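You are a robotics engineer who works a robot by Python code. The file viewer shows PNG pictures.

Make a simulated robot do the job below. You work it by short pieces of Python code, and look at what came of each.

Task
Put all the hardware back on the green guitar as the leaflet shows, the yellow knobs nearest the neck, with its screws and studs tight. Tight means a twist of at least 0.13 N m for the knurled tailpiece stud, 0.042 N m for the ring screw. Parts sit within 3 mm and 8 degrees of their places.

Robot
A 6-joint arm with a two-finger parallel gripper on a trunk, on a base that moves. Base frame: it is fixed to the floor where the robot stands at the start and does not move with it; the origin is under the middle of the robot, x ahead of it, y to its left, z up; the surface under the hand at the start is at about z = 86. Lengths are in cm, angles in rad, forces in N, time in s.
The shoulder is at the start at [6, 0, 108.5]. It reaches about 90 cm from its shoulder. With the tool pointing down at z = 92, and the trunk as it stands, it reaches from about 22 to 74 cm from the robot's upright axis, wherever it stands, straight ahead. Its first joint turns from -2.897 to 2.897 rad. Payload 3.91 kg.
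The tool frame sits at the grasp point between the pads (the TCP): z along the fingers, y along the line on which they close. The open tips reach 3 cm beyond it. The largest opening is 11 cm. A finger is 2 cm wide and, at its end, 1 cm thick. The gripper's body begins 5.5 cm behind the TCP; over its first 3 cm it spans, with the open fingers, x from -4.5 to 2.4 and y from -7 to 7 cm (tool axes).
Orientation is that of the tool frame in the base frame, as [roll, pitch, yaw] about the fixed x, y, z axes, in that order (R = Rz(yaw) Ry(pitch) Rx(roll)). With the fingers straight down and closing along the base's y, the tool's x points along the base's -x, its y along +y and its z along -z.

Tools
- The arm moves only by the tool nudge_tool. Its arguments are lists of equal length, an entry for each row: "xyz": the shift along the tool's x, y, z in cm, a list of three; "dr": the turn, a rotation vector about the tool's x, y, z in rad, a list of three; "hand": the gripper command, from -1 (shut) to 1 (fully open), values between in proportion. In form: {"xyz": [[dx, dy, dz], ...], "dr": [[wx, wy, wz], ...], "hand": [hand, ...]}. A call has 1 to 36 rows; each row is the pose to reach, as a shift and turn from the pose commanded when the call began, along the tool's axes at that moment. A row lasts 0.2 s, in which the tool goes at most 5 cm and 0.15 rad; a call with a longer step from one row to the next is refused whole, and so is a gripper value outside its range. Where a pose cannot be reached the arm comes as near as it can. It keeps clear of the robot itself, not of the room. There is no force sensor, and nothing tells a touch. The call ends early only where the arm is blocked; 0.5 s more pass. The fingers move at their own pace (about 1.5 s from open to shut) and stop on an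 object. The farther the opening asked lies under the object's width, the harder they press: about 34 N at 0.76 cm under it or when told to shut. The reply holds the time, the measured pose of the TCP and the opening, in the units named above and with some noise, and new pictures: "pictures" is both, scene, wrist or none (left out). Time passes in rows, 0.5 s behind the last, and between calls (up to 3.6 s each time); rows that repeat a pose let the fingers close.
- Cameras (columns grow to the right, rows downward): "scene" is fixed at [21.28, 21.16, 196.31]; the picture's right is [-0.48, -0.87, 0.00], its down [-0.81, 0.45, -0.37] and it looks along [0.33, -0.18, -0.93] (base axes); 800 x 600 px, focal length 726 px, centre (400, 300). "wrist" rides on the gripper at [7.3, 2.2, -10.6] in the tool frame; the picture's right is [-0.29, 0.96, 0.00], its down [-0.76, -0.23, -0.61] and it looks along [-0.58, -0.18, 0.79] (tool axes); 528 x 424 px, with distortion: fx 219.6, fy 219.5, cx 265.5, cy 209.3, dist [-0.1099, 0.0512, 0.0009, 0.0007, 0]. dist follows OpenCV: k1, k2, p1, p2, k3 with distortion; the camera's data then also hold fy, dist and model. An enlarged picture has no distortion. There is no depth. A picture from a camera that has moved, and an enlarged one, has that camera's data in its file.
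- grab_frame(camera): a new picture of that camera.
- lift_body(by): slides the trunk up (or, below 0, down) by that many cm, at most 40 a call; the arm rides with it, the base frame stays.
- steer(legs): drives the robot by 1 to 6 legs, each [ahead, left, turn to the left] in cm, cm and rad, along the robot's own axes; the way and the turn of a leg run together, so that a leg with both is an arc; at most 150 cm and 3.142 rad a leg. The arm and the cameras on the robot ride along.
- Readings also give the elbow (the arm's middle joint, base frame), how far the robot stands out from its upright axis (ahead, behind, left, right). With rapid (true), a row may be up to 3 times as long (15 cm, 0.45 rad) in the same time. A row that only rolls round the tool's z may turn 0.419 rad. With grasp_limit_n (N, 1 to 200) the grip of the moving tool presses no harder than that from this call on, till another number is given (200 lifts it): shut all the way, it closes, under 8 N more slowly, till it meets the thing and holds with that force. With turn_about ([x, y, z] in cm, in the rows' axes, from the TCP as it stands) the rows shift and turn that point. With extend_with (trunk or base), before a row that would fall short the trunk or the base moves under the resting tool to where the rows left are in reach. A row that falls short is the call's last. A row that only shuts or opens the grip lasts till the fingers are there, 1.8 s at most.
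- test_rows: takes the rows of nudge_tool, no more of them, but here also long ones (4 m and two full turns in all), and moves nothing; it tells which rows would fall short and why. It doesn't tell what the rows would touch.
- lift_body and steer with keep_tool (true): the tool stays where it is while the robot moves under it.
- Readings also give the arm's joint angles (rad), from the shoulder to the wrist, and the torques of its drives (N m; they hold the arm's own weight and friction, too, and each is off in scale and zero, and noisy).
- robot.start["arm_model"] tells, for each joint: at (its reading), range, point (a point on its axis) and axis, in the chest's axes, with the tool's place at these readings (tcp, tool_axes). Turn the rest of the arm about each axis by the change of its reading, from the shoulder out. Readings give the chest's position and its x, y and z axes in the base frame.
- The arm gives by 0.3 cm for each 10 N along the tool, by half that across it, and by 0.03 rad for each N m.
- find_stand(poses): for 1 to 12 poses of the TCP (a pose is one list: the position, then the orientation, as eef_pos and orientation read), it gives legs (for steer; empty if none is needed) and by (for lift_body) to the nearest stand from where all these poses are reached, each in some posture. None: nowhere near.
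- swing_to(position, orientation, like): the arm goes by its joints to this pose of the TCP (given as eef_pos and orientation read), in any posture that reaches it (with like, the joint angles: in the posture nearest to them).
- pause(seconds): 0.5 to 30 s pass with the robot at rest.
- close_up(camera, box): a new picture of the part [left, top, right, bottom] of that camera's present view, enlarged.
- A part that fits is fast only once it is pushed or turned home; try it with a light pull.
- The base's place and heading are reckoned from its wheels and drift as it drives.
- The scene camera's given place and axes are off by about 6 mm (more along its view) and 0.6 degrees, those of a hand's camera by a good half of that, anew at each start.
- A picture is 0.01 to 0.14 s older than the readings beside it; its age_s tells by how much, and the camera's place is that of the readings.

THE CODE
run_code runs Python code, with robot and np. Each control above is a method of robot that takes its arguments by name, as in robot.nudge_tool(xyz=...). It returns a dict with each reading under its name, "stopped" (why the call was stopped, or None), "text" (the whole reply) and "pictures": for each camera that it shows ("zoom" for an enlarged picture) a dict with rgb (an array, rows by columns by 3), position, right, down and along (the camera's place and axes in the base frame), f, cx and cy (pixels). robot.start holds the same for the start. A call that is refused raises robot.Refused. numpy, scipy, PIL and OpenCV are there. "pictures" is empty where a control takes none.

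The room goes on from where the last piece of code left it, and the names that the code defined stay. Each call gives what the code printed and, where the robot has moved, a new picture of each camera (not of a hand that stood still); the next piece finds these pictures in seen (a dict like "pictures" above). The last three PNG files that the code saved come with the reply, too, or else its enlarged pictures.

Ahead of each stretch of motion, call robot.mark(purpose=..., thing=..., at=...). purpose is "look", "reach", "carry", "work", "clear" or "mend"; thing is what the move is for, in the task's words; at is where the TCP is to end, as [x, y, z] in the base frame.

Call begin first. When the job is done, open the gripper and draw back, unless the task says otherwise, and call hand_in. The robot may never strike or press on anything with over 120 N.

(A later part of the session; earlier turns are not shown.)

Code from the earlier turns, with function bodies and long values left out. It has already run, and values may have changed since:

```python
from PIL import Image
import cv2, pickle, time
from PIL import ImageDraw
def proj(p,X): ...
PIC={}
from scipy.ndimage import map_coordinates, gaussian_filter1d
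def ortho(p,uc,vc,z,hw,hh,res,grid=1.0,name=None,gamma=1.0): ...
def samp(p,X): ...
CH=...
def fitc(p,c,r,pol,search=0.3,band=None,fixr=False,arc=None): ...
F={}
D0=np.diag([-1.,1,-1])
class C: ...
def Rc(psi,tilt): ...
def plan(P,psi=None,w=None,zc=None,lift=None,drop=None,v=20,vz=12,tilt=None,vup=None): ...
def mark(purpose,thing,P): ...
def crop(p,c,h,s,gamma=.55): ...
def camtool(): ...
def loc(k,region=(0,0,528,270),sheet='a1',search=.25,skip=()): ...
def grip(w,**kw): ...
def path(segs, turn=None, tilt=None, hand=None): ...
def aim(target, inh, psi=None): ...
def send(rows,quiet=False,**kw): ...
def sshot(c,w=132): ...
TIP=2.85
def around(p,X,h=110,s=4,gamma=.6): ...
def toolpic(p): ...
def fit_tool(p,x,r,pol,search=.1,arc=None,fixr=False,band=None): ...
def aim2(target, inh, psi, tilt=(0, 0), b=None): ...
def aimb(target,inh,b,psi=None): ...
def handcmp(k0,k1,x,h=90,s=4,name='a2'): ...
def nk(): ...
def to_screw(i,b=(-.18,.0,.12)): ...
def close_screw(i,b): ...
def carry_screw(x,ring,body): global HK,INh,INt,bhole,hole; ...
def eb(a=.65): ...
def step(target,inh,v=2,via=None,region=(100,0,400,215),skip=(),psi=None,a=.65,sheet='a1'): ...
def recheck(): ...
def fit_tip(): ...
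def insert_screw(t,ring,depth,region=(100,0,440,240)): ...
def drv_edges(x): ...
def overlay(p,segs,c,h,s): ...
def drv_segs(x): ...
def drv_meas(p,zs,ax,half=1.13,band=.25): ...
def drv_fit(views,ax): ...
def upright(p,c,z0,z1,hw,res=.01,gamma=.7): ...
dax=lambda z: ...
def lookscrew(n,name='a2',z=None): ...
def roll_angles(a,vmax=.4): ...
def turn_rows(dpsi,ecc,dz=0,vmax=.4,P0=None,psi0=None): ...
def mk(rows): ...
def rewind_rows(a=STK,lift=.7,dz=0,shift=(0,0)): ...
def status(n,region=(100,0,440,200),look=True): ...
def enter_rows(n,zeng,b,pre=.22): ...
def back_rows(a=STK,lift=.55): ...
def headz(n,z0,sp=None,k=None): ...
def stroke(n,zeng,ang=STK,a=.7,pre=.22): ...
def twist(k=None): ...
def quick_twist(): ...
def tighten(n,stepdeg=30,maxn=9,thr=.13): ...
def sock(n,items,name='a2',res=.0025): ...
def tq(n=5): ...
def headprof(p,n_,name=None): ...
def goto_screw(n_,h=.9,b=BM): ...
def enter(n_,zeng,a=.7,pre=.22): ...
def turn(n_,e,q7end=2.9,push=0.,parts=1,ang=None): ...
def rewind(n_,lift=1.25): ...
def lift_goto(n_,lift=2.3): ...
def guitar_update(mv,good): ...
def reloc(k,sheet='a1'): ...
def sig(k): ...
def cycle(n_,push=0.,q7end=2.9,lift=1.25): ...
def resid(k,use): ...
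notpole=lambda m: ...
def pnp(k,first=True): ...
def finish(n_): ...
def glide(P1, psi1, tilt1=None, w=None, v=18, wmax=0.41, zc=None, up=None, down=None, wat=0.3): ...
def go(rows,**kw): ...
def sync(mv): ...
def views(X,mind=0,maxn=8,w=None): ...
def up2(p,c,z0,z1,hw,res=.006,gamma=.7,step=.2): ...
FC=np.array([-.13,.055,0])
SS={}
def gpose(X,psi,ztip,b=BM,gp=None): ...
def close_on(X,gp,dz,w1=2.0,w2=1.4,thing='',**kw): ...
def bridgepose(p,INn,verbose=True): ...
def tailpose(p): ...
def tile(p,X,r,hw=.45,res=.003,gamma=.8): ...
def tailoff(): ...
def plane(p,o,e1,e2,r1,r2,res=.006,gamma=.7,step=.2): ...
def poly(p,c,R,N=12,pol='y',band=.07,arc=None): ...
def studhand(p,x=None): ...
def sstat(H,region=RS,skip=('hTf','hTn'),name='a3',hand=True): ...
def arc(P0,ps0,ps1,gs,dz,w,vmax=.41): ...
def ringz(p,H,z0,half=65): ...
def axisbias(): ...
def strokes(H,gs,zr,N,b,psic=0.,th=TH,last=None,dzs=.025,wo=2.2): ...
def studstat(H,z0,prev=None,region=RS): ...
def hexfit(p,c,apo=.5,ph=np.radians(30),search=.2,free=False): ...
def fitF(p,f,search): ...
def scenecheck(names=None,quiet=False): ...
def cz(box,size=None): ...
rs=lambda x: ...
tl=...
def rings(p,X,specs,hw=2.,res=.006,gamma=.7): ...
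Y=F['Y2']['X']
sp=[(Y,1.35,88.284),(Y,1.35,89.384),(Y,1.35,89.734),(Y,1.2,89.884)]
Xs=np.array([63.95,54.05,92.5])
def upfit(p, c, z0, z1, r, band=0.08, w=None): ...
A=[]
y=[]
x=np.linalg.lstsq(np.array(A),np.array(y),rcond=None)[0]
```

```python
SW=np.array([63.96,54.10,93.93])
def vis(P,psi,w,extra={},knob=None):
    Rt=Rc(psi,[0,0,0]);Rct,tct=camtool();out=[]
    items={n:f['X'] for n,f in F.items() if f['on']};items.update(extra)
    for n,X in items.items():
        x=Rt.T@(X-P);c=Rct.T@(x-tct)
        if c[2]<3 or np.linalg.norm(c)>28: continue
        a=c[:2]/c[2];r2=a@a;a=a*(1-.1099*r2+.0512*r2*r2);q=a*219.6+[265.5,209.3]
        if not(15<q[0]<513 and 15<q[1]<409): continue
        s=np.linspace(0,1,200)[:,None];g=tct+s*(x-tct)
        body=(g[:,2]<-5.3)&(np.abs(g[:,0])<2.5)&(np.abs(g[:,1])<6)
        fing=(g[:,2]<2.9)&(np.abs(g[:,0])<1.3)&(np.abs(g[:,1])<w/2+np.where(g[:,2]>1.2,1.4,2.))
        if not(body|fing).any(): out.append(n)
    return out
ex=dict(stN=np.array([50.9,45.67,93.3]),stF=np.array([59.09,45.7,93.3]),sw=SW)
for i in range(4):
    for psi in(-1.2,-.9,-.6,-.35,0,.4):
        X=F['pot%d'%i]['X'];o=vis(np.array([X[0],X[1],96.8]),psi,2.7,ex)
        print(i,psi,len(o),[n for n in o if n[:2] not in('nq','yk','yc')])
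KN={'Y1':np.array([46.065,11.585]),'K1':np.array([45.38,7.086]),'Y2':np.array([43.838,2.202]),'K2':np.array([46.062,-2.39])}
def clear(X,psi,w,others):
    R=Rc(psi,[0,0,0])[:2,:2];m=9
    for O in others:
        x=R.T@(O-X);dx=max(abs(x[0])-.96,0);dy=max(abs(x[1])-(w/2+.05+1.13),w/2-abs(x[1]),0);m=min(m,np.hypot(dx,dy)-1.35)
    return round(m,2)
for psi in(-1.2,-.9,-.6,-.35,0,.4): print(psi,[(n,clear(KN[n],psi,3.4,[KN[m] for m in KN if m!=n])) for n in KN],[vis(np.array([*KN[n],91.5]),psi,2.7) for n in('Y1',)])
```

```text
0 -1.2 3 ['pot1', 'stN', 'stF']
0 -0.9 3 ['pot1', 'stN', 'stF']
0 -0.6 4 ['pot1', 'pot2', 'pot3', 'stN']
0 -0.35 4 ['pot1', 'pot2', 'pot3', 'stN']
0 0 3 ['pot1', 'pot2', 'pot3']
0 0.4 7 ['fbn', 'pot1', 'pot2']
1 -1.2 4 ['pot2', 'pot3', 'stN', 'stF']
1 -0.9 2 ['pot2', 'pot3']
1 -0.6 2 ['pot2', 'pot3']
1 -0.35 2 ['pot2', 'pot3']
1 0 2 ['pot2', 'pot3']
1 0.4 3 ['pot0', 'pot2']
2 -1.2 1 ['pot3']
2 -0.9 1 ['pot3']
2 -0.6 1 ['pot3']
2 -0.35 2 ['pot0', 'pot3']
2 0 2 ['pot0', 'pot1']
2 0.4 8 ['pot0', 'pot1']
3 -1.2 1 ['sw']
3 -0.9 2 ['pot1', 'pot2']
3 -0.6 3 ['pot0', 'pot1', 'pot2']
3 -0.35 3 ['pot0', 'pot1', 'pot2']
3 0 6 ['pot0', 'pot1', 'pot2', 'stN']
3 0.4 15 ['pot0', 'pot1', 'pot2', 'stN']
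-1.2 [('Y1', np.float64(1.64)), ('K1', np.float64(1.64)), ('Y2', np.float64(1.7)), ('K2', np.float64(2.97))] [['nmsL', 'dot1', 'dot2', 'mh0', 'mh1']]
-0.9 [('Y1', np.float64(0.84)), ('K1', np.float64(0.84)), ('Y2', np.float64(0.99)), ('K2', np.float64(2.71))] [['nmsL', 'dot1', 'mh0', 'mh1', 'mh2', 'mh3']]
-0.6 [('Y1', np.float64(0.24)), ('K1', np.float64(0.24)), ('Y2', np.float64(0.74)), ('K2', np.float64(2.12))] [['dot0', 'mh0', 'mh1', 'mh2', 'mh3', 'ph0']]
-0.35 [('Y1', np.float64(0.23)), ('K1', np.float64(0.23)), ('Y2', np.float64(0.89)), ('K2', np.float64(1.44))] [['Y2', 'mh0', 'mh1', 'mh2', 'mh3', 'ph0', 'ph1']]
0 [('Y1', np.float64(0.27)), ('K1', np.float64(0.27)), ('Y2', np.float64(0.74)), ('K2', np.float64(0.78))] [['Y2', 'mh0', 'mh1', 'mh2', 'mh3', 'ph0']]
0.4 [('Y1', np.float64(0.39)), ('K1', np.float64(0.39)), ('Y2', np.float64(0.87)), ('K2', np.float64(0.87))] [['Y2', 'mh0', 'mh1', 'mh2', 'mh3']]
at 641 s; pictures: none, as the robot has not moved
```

```python
F['sh1']=dict(X=np.array([40.428,-16.877,88.284]),r=.422,pol='d',grp='nmat',on=True)
PS=.55
print([(n,clear(KN[n],PS,3.4,[KN[m] for m in KN if m!=n])) for n in KN])
for i in range(4):
    X=F['pot%d'%i]['X'];o=vis(np.array([X[0],X[1],96.8]),PS,2.7,ex);print(i,len(o),[n for n in o if n[:2] not in('nq','yk','yc')])
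ZM=88.30
P0=C.P.copy();up=P0+[0,0,2.3]
mark('clear','near tailpiece stud',up);grip(2.6)
Pg=gpose(KN['Y1'],PS,ZM+.35,(-.11,.12,.16))
mark('reach','yellow knob',Pg)
r=go(path([(up,8,.6),([Pg[0],Pg[1],97.2],23,3.5),(Pg,8,0)],turn=(PS,1,1),hand=[(1,.3,3.4)]))
F['Y1']['on']=False;F['Y2']['on']=False
k=nk();p=loc(k,region=(0,0,528,424))
Image.fromarray(cv2.resize(p['rgb'],None,fx=.35,fy=.35,interpolation=cv2.INTER_AREA)).save('a2.png')
print(C.Rt.T@(np.array([*KN['Y1'],ZM])-C.Pt))
```

```text
[('Y1', np.float64(0.71)), ('K1', np.float64(0.71)), ('Y2', np.float64(0.85)), ('K2', np.float64(0.85))]
0 11 ['fbn', 'pot1', 'pot2']
1 8 ['pot0']
2 12 ['pot0', 'pot1', 'stN']
3 13 ['pot0', 'pot1', 'pot2', 'stN', 'stF']
t 641.5 rows 1 eef [50.27 45.84 95.52] eef-cmd [-0.14 -0.01  0.13] w 2.53 q7 1.065 tq [0.37, -17.53, -0.41, -5.12, 0.07, -0.07, 0.01] stopped None
t 645.0 rows 16 eef [45.97 11.35 91.71] eef-cmd [-0.13 -0.    0.37] w 3.45 q7 -0.709 tq [0.48, -12.08, -0.5, -3.64, 0.08, 0.03, -0.01] stopped None
w206 6 marks, med 0.004 dx [-0.073  0.024  0.039] [-0.0006 -0.0023 -0.0002]
w206 TCP [45.989 11.509 91.725] psi 0.5487 tilt [ 0.0035 -0.0001] | bias [-0.104  0.159  0.385] [ 0.0015 -0.0021 -0.0013]
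[-0.09813938  0.0145835   3.42528925]
at 645 s; pictures: scene, wrist, a1.png, a2.png
```

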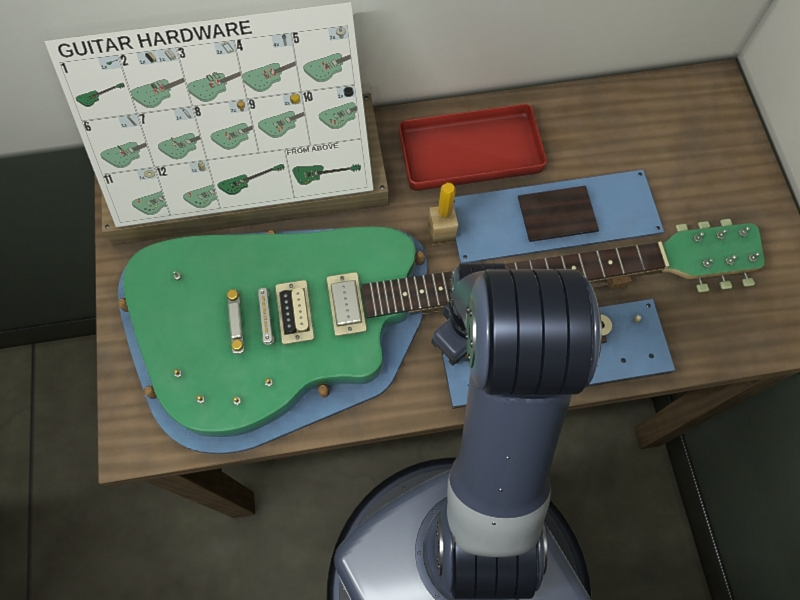

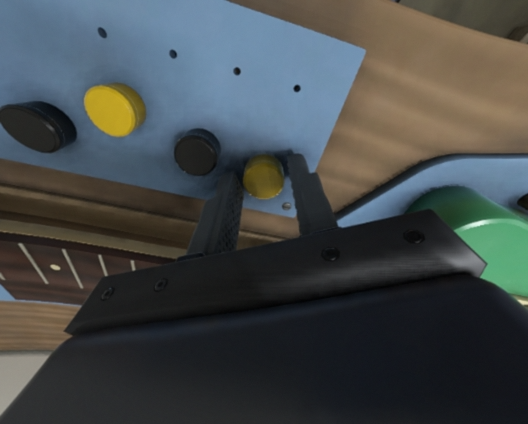

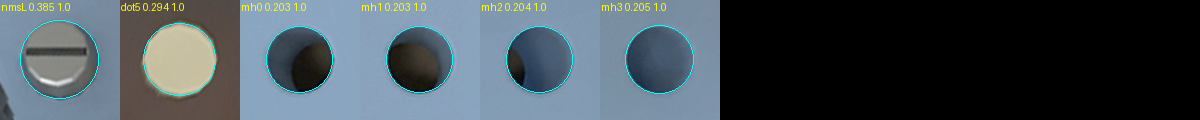

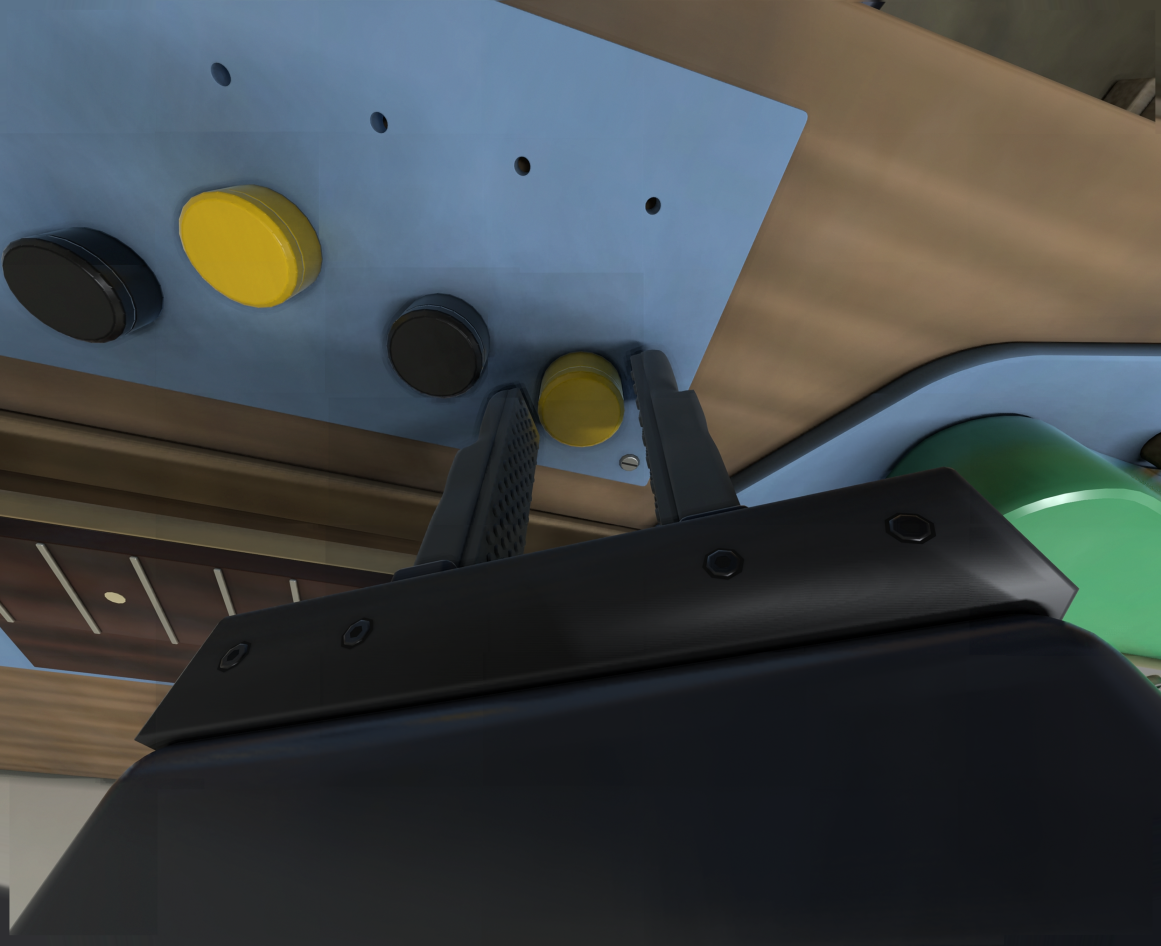

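```python
mv=scenecheck([m for m in F if F[m]['on'] and (m[:3] in('dot','pot') or m[:2] in('nq','yk','yc'))])
for n,X in (('stN',[50.91,45.67,93.3]),('stF',[59.09,45.7,93.3]),('sw2',SW)):
    SS[n]=sshot(np.array(X))
Image.fromarray(np.hstack([tile(SS[n],np.array(X),[.8,.7],hw=1.3,res=.005) for n,X in (('stN',[50.91,45.67,93.3]),('stF',[59.09,45.7,93.3]),('sw2',SW))])).save('a3.png')
gpK=np.array([FC[0],FC[1],TIP+.32])
r=close_on(np.array([*KN['Y1'],ZM]),gpK,0,3.1,2.8,'yellow knob')
k=nk();p=loc(k,region=(0,0,528,270))
Image.fromarray(crop(p,proj(p,C.Pt+C.Rt@np.array([0,0,2.2])),260,2,.7)).save('a2.png')
```

```text
dot0 [55.11 19.56 92.63] moved [-0.002  0.007] r 0.301 inl 1.00
dot1 [55.12 16.93 92.63] moved [-0.001  0.008] r 0.301 inl 1.00
dot2 [55.13 13.96 92.63] moved [0.001 0.008] r 0.299 inl 1.00
dot6 [55.21 -7.25 92.63] moved [0.007 0.009] r 0.299 inl 0.88
dot7 [ 55.23 -13.17  92.63] moved [0.004 0.007] r 0.302 inl 1.00
nq0 [52.62 28.67 93.16] moved [-0.004  0.009] r 0.238 inl 0.86
nq1 [53.61 28.68 93.16] moved [-0.003  0.006] r 0.238 inl 0.81
nq2 [54.61 28.69 93.16] moved [-0.003  0.008] r 0.238 inl 0.82
nq3 [55.62 28.7  93.16] moved [-0.009  0.008] r 0.237 inl 0.83
nq4 [56.61 28.7  93.16] moved [-0.004  0.007] r 0.237 inl 0.81
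nq5 [57.61 28.71 93.16] moved [-0.004  0.007] r 0.237 inl 0.82
yk0 [52.6  37.66 93.16] moved [-0.009  0.006] r 0.229 inl 1.00
yc0 [52.61 35.76 93.16] moved [-0.006  0.006] r 0.236 inl 0.90
yk1 [53.59 37.67 93.16] moved [-0.005  0.005] r 0.229 inl 1.00
yc1 [53.6  35.77 93.16] moved [-0.004  0.006] r 0.236 inl 0.91
yk2 [54.59 37.67 93.16] moved [-0.008  0.006] r 0.230 inl 1.00
yc2 [54.6  35.77 93.16] moved [-0.009  0.007] r 0.236 inl 0.91
yk3 [55.59 37.67 93.16] moved [-0.007  0.007] r 0.231 inl 1.00
yc3 [55.6  35.77 93.16] moved [-0.004  0.006] r 0.235 inl 0.89
yk4 [56.59 37.68 93.16] moved [-0.004  0.008] r 0.231 inl 1.00
yc4 [56.59 35.78 93.16] moved [-0.004  0.007] r 0.235 inl 0.89
yk5 [57.59 37.68 93.16] moved [-0.006  0.008] r 0.233 inl 1.00
yc5 [57.59 35.78 93.16] moved [-0.006  0.005] r 0.235 inl 0.88
pot0 [44.62 41.65 92.22] moved [0.002 0.007] r 0.508 inl 0.81
pot1 [42.61 46.53 92.22] moved [0.002 0.007] r 0.507 inl 0.85
pot2 [43.68 51.72 92.22] moved [-0.    0.01] r 0.507 inl 0.80
pot3 [48.16 54.83 92.22] moved [0.    0.009] r 0.507 inl 0.80
t 646.6 rows 3 eef [46.06 11.37 91.25] eef-cmd [-0.02  0.07  0.17] w 2.55 q7 -0.709 tq [-0.14, -11.89, -0.22, -2.91, -0.06, -0.01, 0.07] stopped None
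w207 4 marks, med 0.002 dx [ 0.091 -0.096 -0.071] [ 0.     -0.0003  0.    ]
w207 TCP [46.064 11.426 91.242] psi 0.5480 tilt [0.001  0.0011] | bias [-0.022  0.125  0.158] [-0.001  -0.0009 -0.002 ]
at 647 s; pictures: scene, wrist, a3.png, a1.png, a2.png
```

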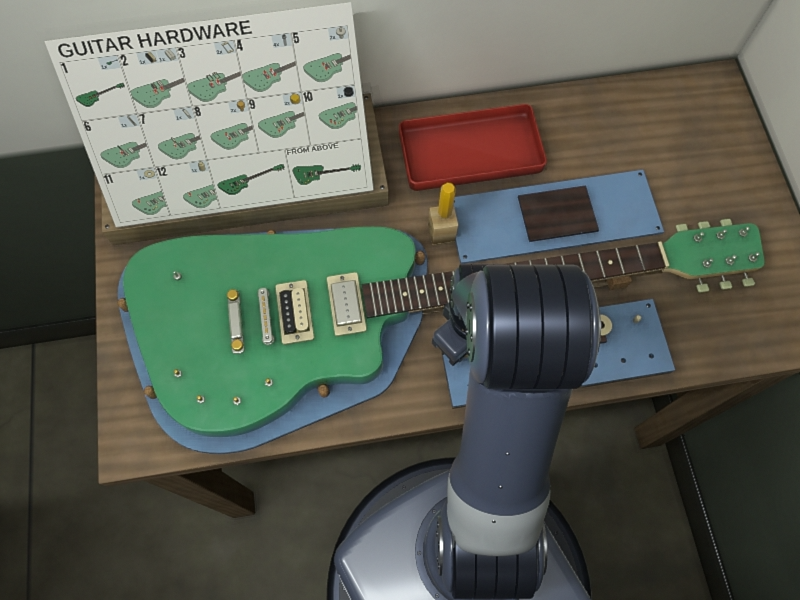

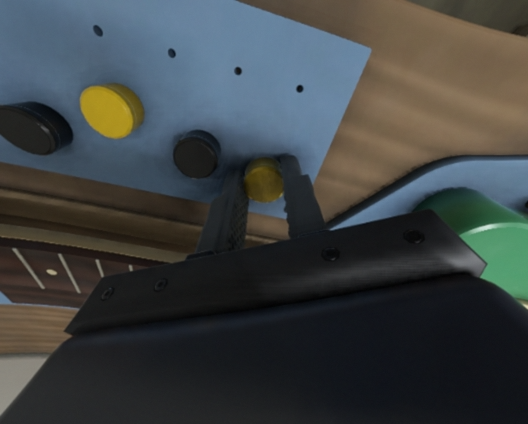

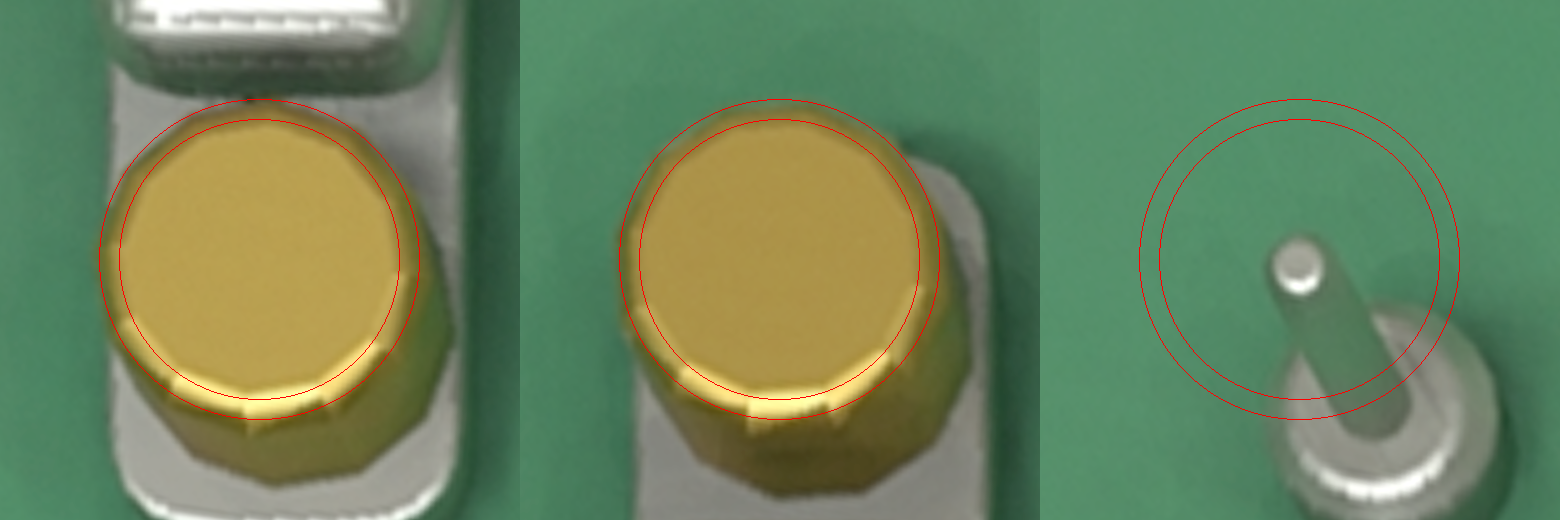

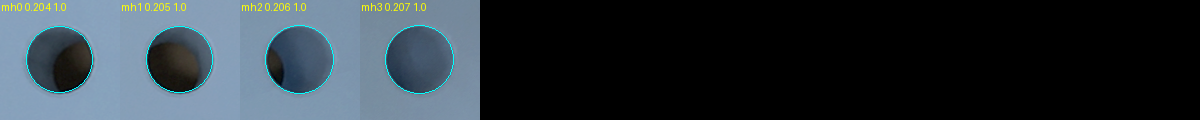

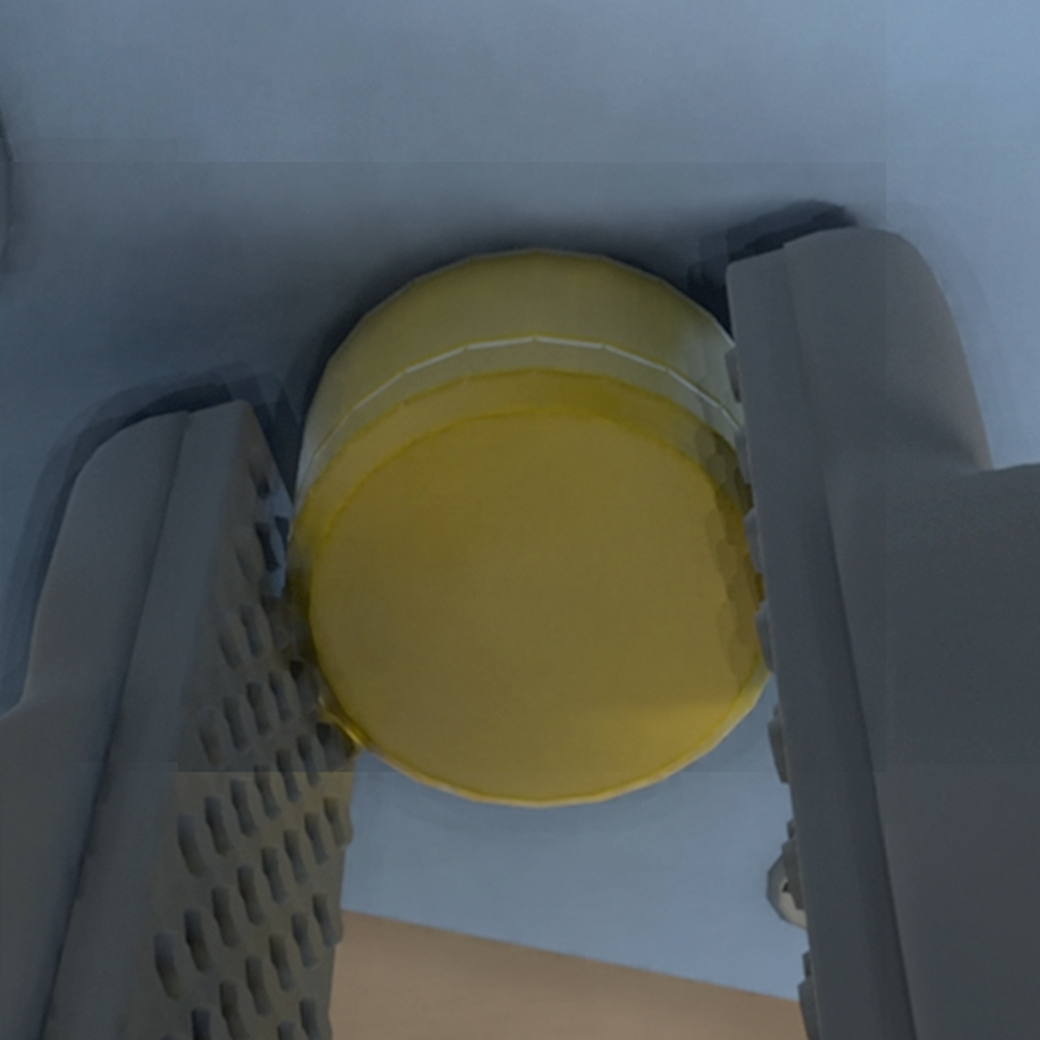

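```python
print(D0)
def knobin(k,pol,zb,x0=(-.13,.055),name='a2'):
    p=PIC[k];tp=toolpic(p)
    b,qb=fit_tool(p,[x0[0],x0[1],zb],1.34,pol,search=0,arc=(105,215),fixr=True,band=.16)
    t,qt=fit_tool(p,[x0[0],x0[1],zb-1.45],1.345,pol,search=0,arc=(-55,30),fixr=True,band=.16)
    print('bottom',b.round(3),round(qb['inl'],2),'top',t.round(3),round(qt['inl'],2))
    c=D0@((b+t)/2);zz=-zb
    if name: Image.fromarray(rings(tp,np.array([c[0],c[1],zz+.8]),[(c,1.35,zz),(c,1.35,zz+1.1),(c,1.35,zz+1.45),(c,1.2,zz+1.6)],hw=2.1,res=.005)).save(name+'.png')
    return np.array([*((b+t)/2)[:2],zb])
e=C.Rt.T@(np.array([*KN['Y1'],ZM])-C.Pt);print(e)
IK=knobin('w207','y',e[2])
```

```text
[[-1.  0.  0.]
 [ 0.  1.  0.]
 [ 0.  0. -1.]]
[-0.08484616  0.13141568  2.94261377]
bottom [-0.136  0.061  2.943] 0.94 top [-0.096  0.069  1.493] 1.0
at 647 s; pictures: a2.png
```

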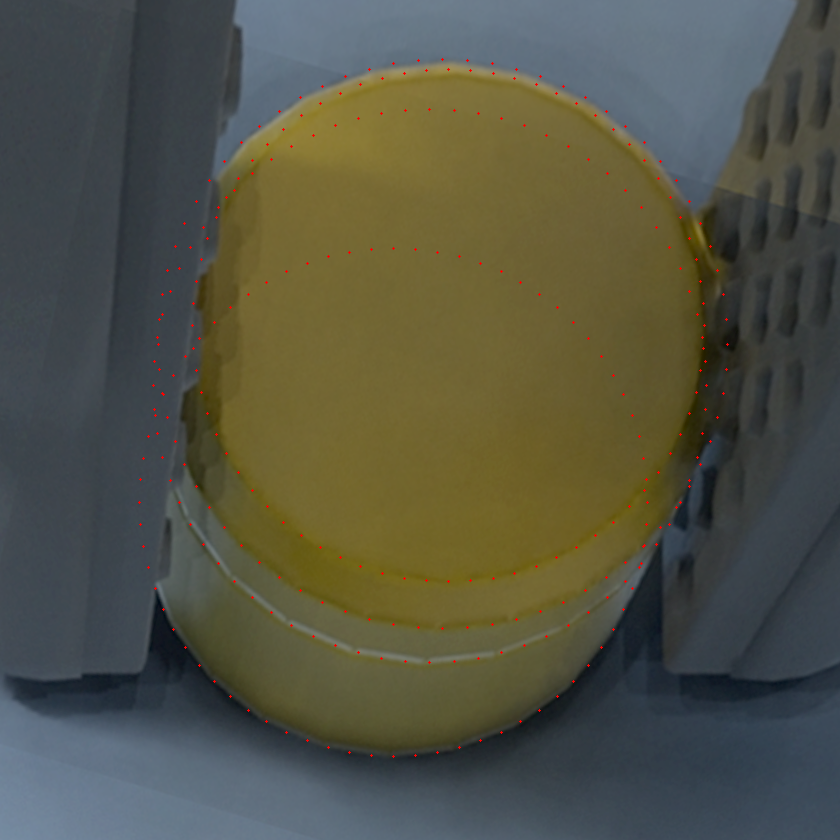

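```python
sync(mv)
ZS=93.42;BG=(-.16,.06,.16)
def carry(X,inh,thing,psi=None,zc=97.4,b=BG,v=23):
    psi=C.psi if psi is None else psi
    g=aim2(X,inh,psi,b=b);mark('carry',thing,g['P']);P=g['P']
    return go(path([([C.P[0],C.P[1],zc],12,3.),([P[0],P[1],zc],v,2.5),(P,4,0)],turn=(g['psi'],1,1),tilt=g['tilt']))
T=F['pot0']['X'].copy();T[2]=ZS+.4
r=carry(T,IK,'yellow knob',PS);F['pot0']['on']=False
k=nk();p=loc(k,region=(0,0,528,300))
IK2=knobin(k,'y',IK[2],name='a3');print('off',(C.Pt+C.Rt@IK2-T).round(3))
Image.fromarray(crop(p,proj(p,C.Pt+C.Rt@np.array([0,0,3.2])),260,2,.7)).save('a2.png')
```

```text
guitar move [0.0012 0.008  0.    ] res 0.0037
t 650.2 rows 13 eef [44.51 41.43 96.57] eef-cmd [-0.21 -0.05 -0.03] w 2.55 q7 0.18 tq [-0.14, -14.43, -0.33, -5.32, -0.04, 0.08, 0.08] stopped None
   pickups off by [0.01  0.02  0.002 0.015]
w208 11 marks, med 0.004 dx [ 0.044 -0.113 -0.095] [-0.0014 -0.0009  0.0003]
w208 TCP [44.604 41.456 96.736] psi 0.5491 tilt [0.0011 0.0015] | bias [-0.115 -0.024  0.133] [ 0.0001  0.0006 -0.0029]
bottom [-0.131  0.058  2.943] 0.96 top [-0.107  0.065  1.493] 1.0
off [ 0.045 -0.082 -0.027]
at 650 s; pictures: scene, wrist, a1.png, a3.png, a2.png
```

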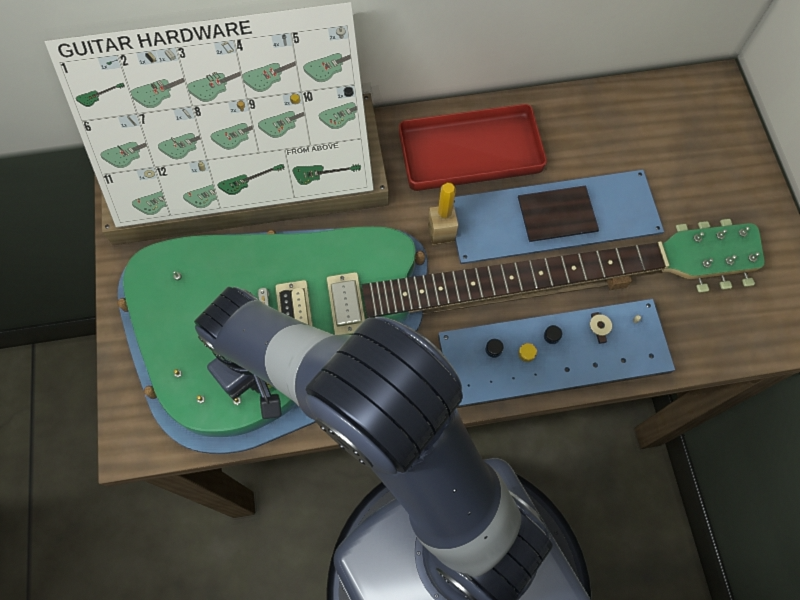

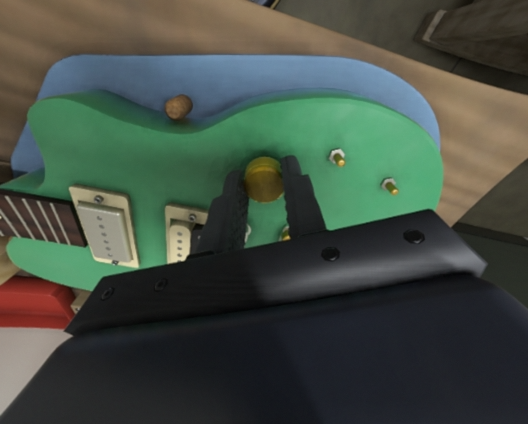

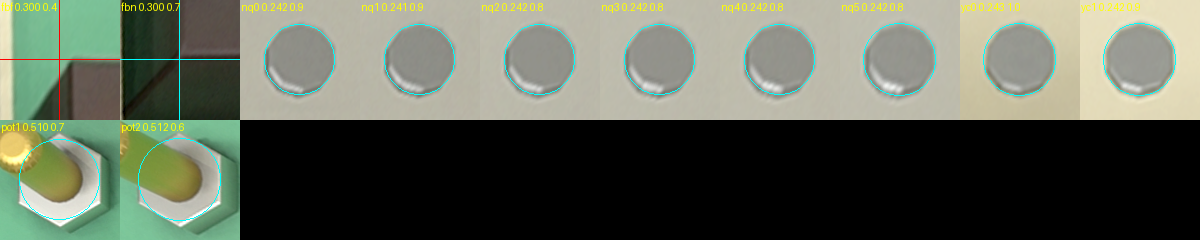

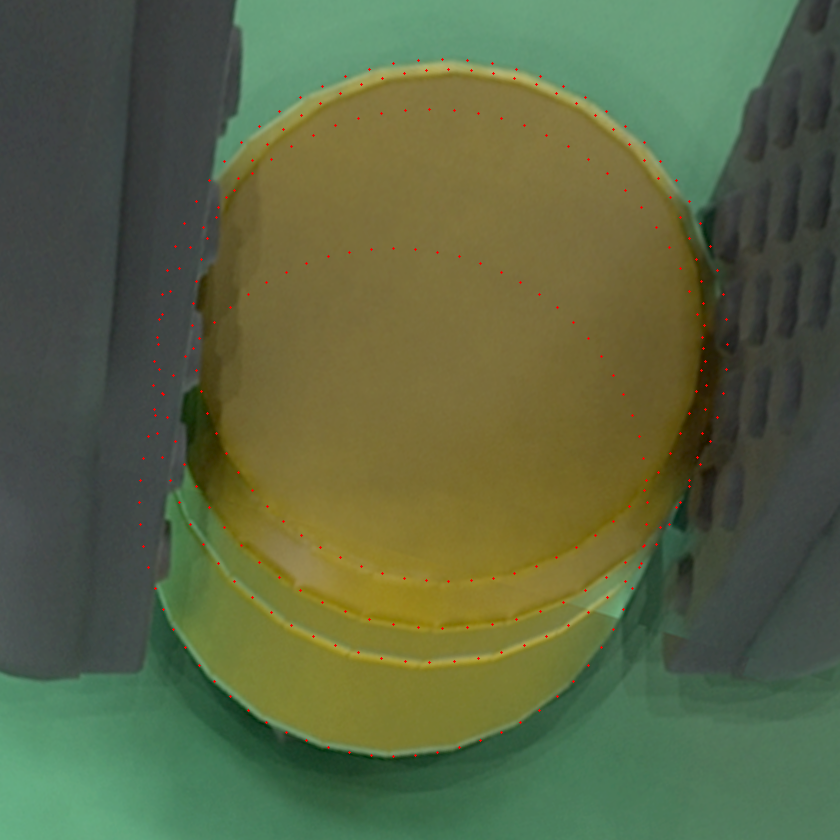

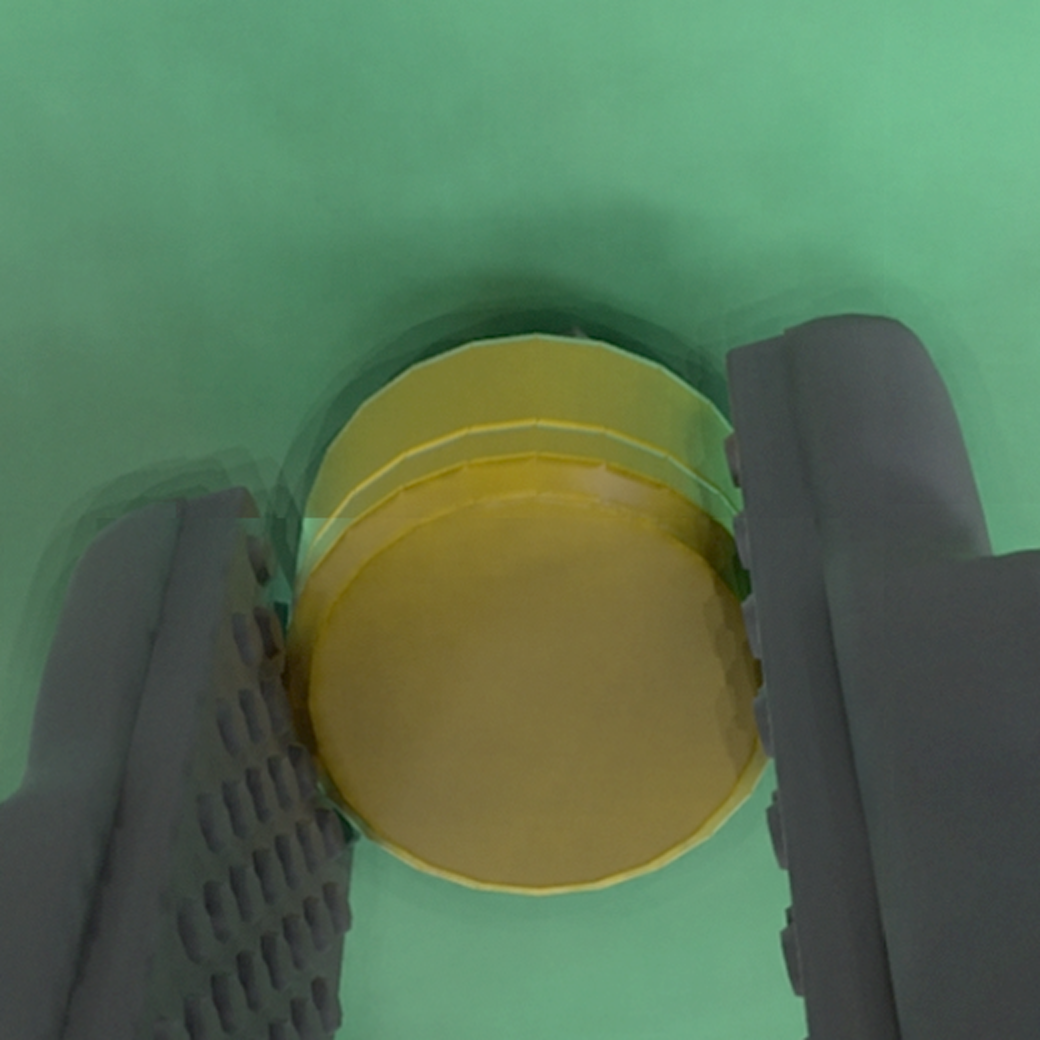

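```python
BM=np.array([-.15,.04,.15]);IK=IK2
X=F['pot0']['X']
mark('carry','yellow knob',aim([X[0],X[1],92.8],IK)['P'])
k,e=step([X[0],X[1],92.8],IK,v=2,via=[X[0],X[1],93.55],region=(0,60,528,300))
IK2=knobin(k,'y',IK[2],name='a3')
```

```text
t 651.9 rows 6 eef [44.51 41.58 95.65] eef-cmd [-0.17  0.04  0.05] w 2.55 q7 0.183 tq [0.36, -13.49, -0.42, -4.74, 0.08, -0.05, -0.01] stopped None
drop ['fbf']
   pickups off by [0.014 0.016 0.003 0.012]
w209 9 marks, med 0.003 dx [ 0.135 -0.082 -0.034] [-0.0011 -0.0007 -0.0003]
w209 TCP [44.555 41.58  95.745] psi 0.5487 tilt [0.0004 0.0001] | bias [-0.13   0.041  0.142] [-0.0007 -0.0008 -0.0033]
   off target [0.001 0.04  0.003]
bottom [-0.131  0.058  2.943] 0.96 top [-0.108  0.064  1.493] 1.0
at 652 s; pictures: scene, wrist, a1.png, a3.png
```

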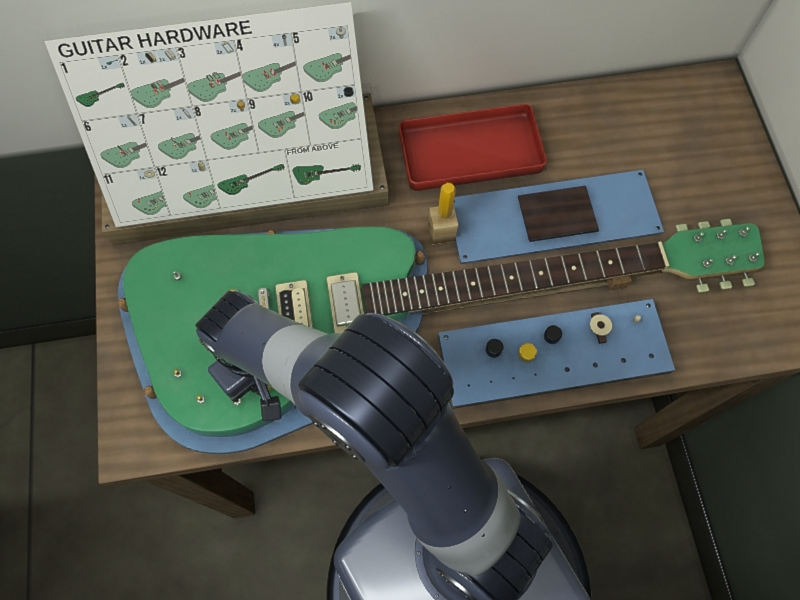

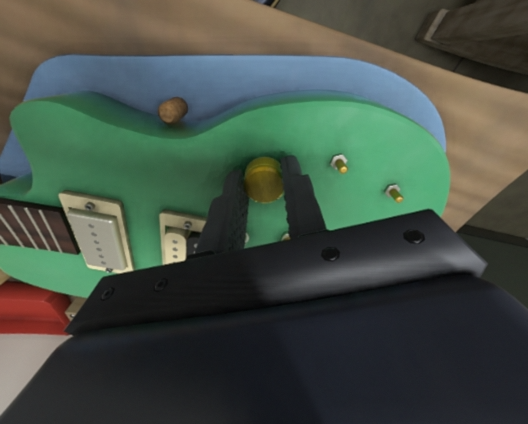

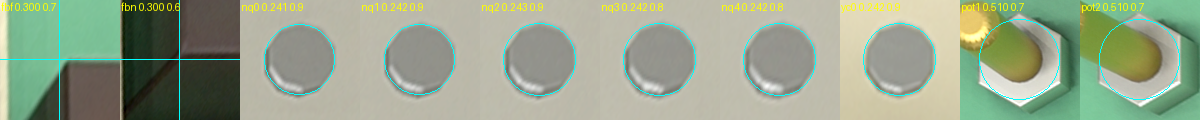

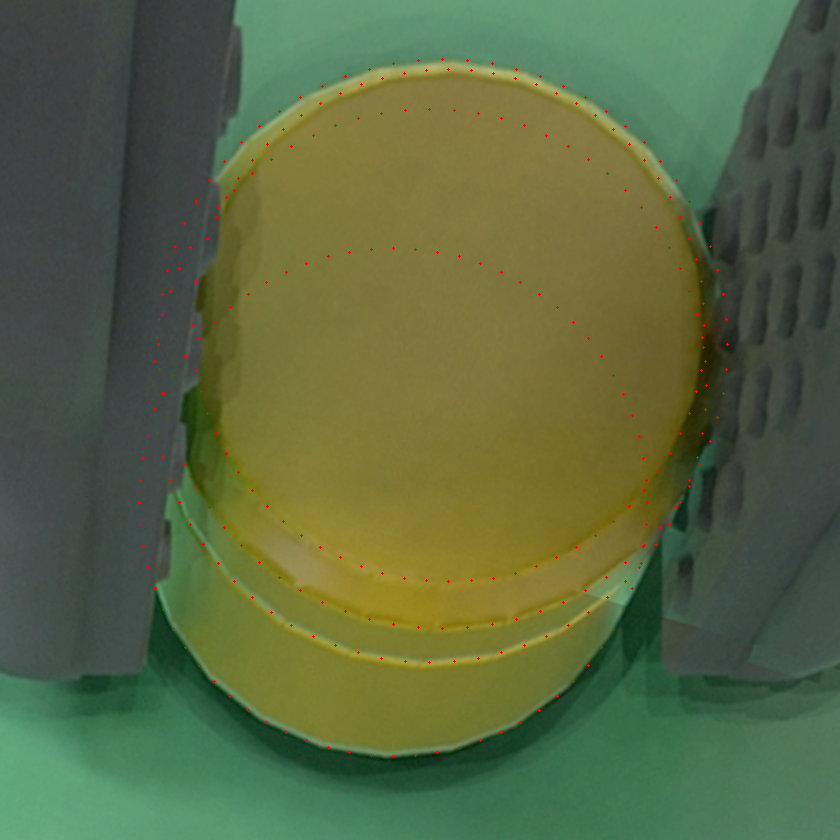

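```python
g=aim([X[0],X[1]+.01,91.68],IK);mark('work','yellow knob',g['P']+[0,0,.6])
r=send(plan(**g,v=2));k=nk();p=loc(k,region=(0,60,528,300))
IK2=knobin(k,'y',IK[2],name='a3');print('knob bottom',(C.Pt+C.Rt@IK).round(3),X)
```

```text
t 652.9 rows 5 eef [44.46 41.48 95.29] eef-cmd [-0.22 -0.03  0.81] w 2.55 q7 0.182 tq [0.16, -6.22, -0.42, -1.57, -0.16, -0.23, 0.05] stopped None
drop ['fbf']
   pickups off by [0.018 0.023 0.    0.   ]
w210 7 marks, med 0.003 dx [-0.057 -0.047  0.035] [-0.0006  0.      0.0002]
w210 TCP [44.546 41.541 95.276] psi 0.5489 tilt [ 0.0015 -0.0012] | bias [-0.138  0.032  0.795] [ 0.0005 -0.0021 -0.0031]
bottom [-0.131  0.058  2.943] 0.96 top [-0.108  0.064  1.493] 1.0
knob bottom [44.619 41.66  92.334] [44.62334935 41.65559904 92.225     ]
at 653 s; pictures: scene, wrist, a1.png, a3.png
```

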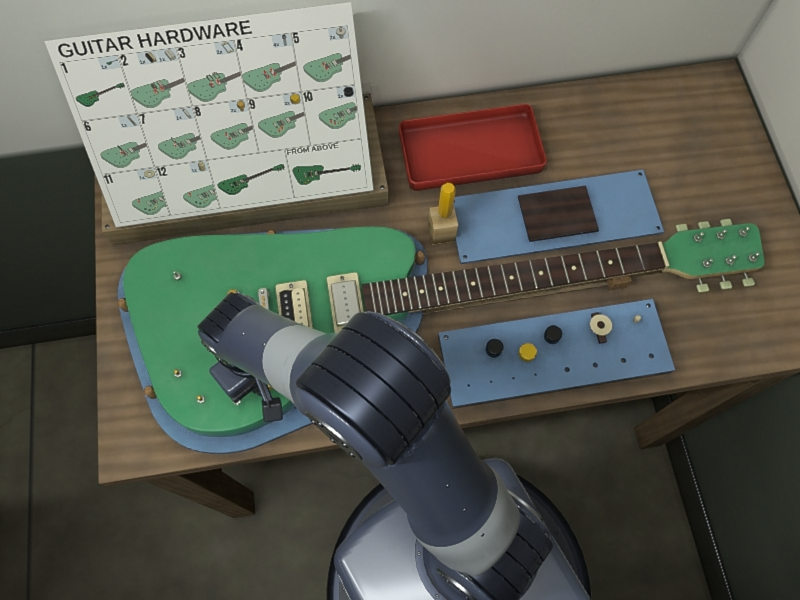

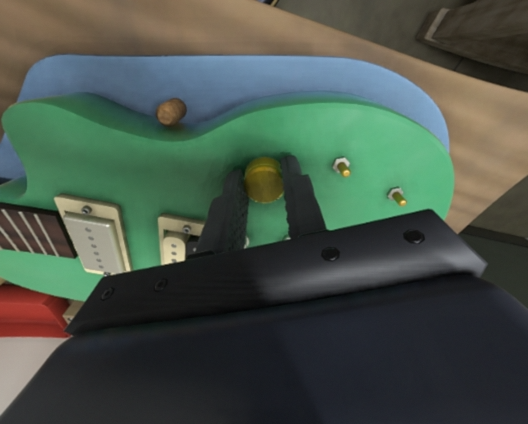

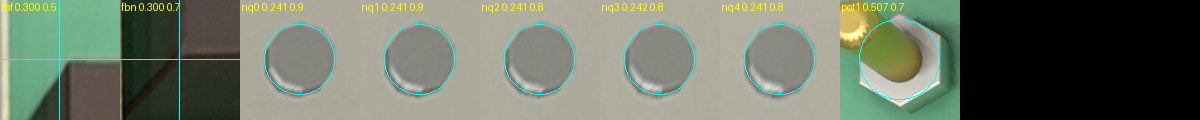

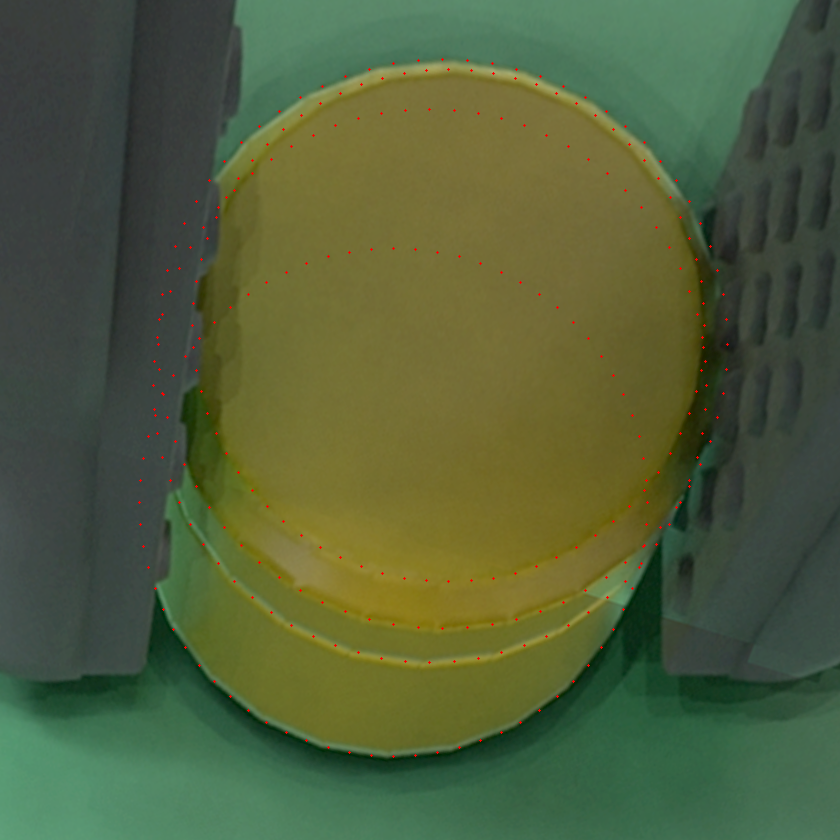

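```python
zseat=C.Pt[2]
P=C.P.copy();P[2]=zseat-.145+.16;mark('work','yellow knob',C.Pt)
r=send(plan(P,v=3));k=nk();p=loc(k,region=(0,60,528,300))
IK2=knobin(k,'y',IK[2],name=None);print('knob bottom',(C.Pt+C.Rt@IK).round(3),X)
```

```text
t 653.9 rows 4 eef [44.56 41.64 95.33] eef-cmd [-0.12  0.13  0.04] w 2.55 q7 0.182 tq [0.42, -14.41, -0.35, -4.42, -0.09, 0.14, 0.01] stopped None
   pickups off by [0.012 0.016 0.    0.   ]
w211 8 marks, med 0.003 dx [ 0.018 -0.07  -0.001] [-0.0005 -0.0003  0.0002]
w211 TCP [44.568 41.544 95.336] psi 0.5482 tilt [0.0006 0.0006] | bias [-0.116  0.034  0.045] [-0.0004 -0.0003 -0.0038]
bottom [-0.131  0.058  2.943] 0.97 top [-0.108  0.065  1.493] 1.0
knob bottom [44.636 41.66  92.393] [44.62334935 41.65559904 92.225     ]
at 654 s; pictures: scene, wrist, a1.png
```

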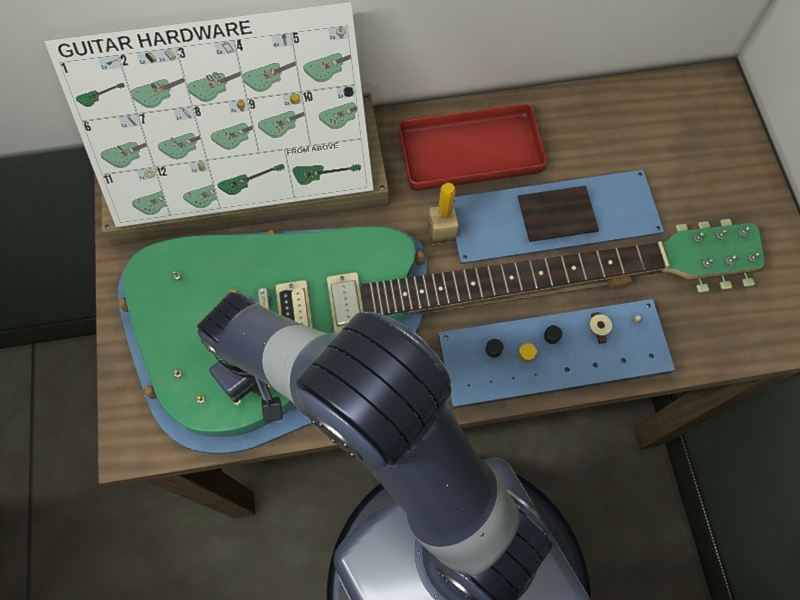

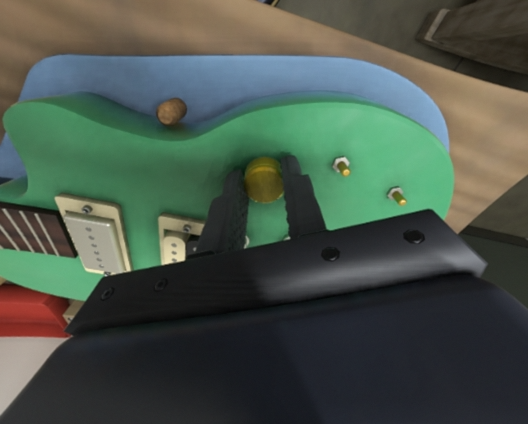

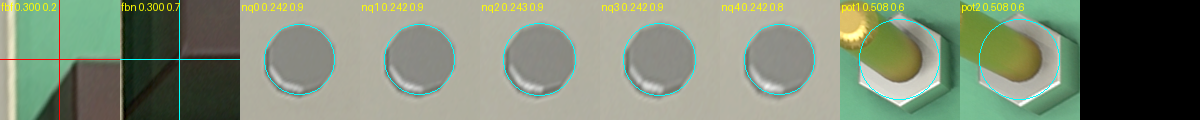

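```python
P=C.P+[0,0,.22]
r=send(plan(P,v=2));k=nk();p=loc(k,region=(0,60,528,300))
IK2=knobin(k,'y',IK[2],name=None);print('knob bottom',(C.Pt+C.Rt@IK).round(3),X)
```

```text
t 654.9 rows 3 eef [44.57 41.4  95.8 ] eef-cmd [-0.12 -0.11  0.29] w 2.55 q7 0.178 tq [1.06, -14.74, -0.35, -5.55, -0.24, -0.08, -0.02] stopped None
drop ['fbf']
w212 9 marks, med 0.005 dx [ 0.059 -0.092 -0.146] [-0.0006 -0.0001  0.0005]
w212 TCP [44.62  41.525 95.625] psi 0.5492 tilt [0.001  0.0028] | bias [-0.064  0.015  0.114] [-0.      0.0019 -0.0028]
bottom [-0.131  0.059  2.943] 0.96 top [-0.109  0.064  1.493] 1.0
knob bottom [44.682 41.642 92.683] [44.62334935 41.65559904 92.225     ]
at 655 s; pictures: scene, wrist, a1.png
```

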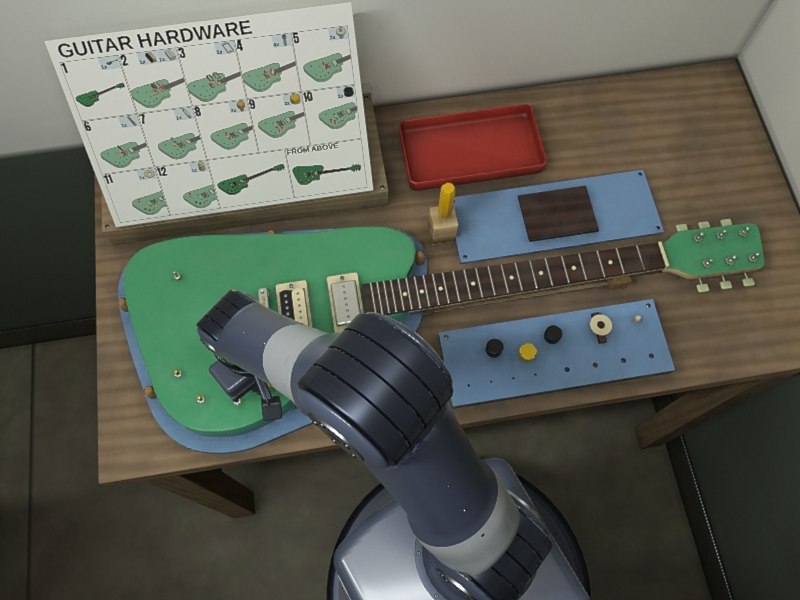

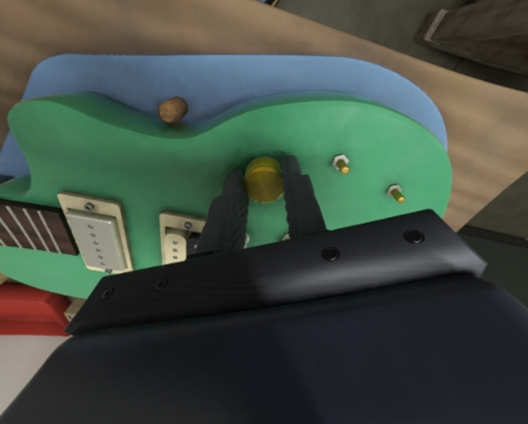

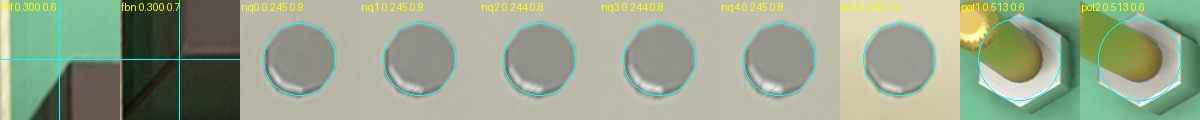

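```python
P=np.array([44.685,41.51,zseat-.145-1.2]);mark('work','yellow knob',[P[0],P[1],zseat])
r=send(plan(P,v=2));k=nk();p=loc(k,region=(0,60,528,300))
IK2=knobin(k,'y',IK[2],name='a3');print('knob bottom',(C.Pt+C.Rt@IK).round(3),X)
```

```text
t 656.3 rows 6 eef [44.6  41.63 95.  ] eef-cmd [-0.09  0.12  1.07] w 2.57 q7 0.18 tq [0.23, -3.04, -0.53, -0.34, -0.14, -0.48, 0.0] stopped None
   pickups off by [0.023 0.021 0.    0.   ]
w213 6 marks, med 0.003 dx [ 0.049 -0.016  0.024] [-0.0002 -0.0003  0.0029]
w213 TCP [44.619 41.541 95.112] psi 0.5489 tilt [ 0.0048 -0.0039] | bias [-0.066  0.031  1.18 ] [ 0.0037 -0.0047 -0.0031]
bottom [-0.165  0.039  2.943] 0.94 top [-0.177  0.04   1.493] 1.0
knob bottom [44.7   41.669 92.17 ] [44.62334935 41.65559904 92.225     ]
at 656 s; pictures: scene, wrist, a1.png, a3.png
```

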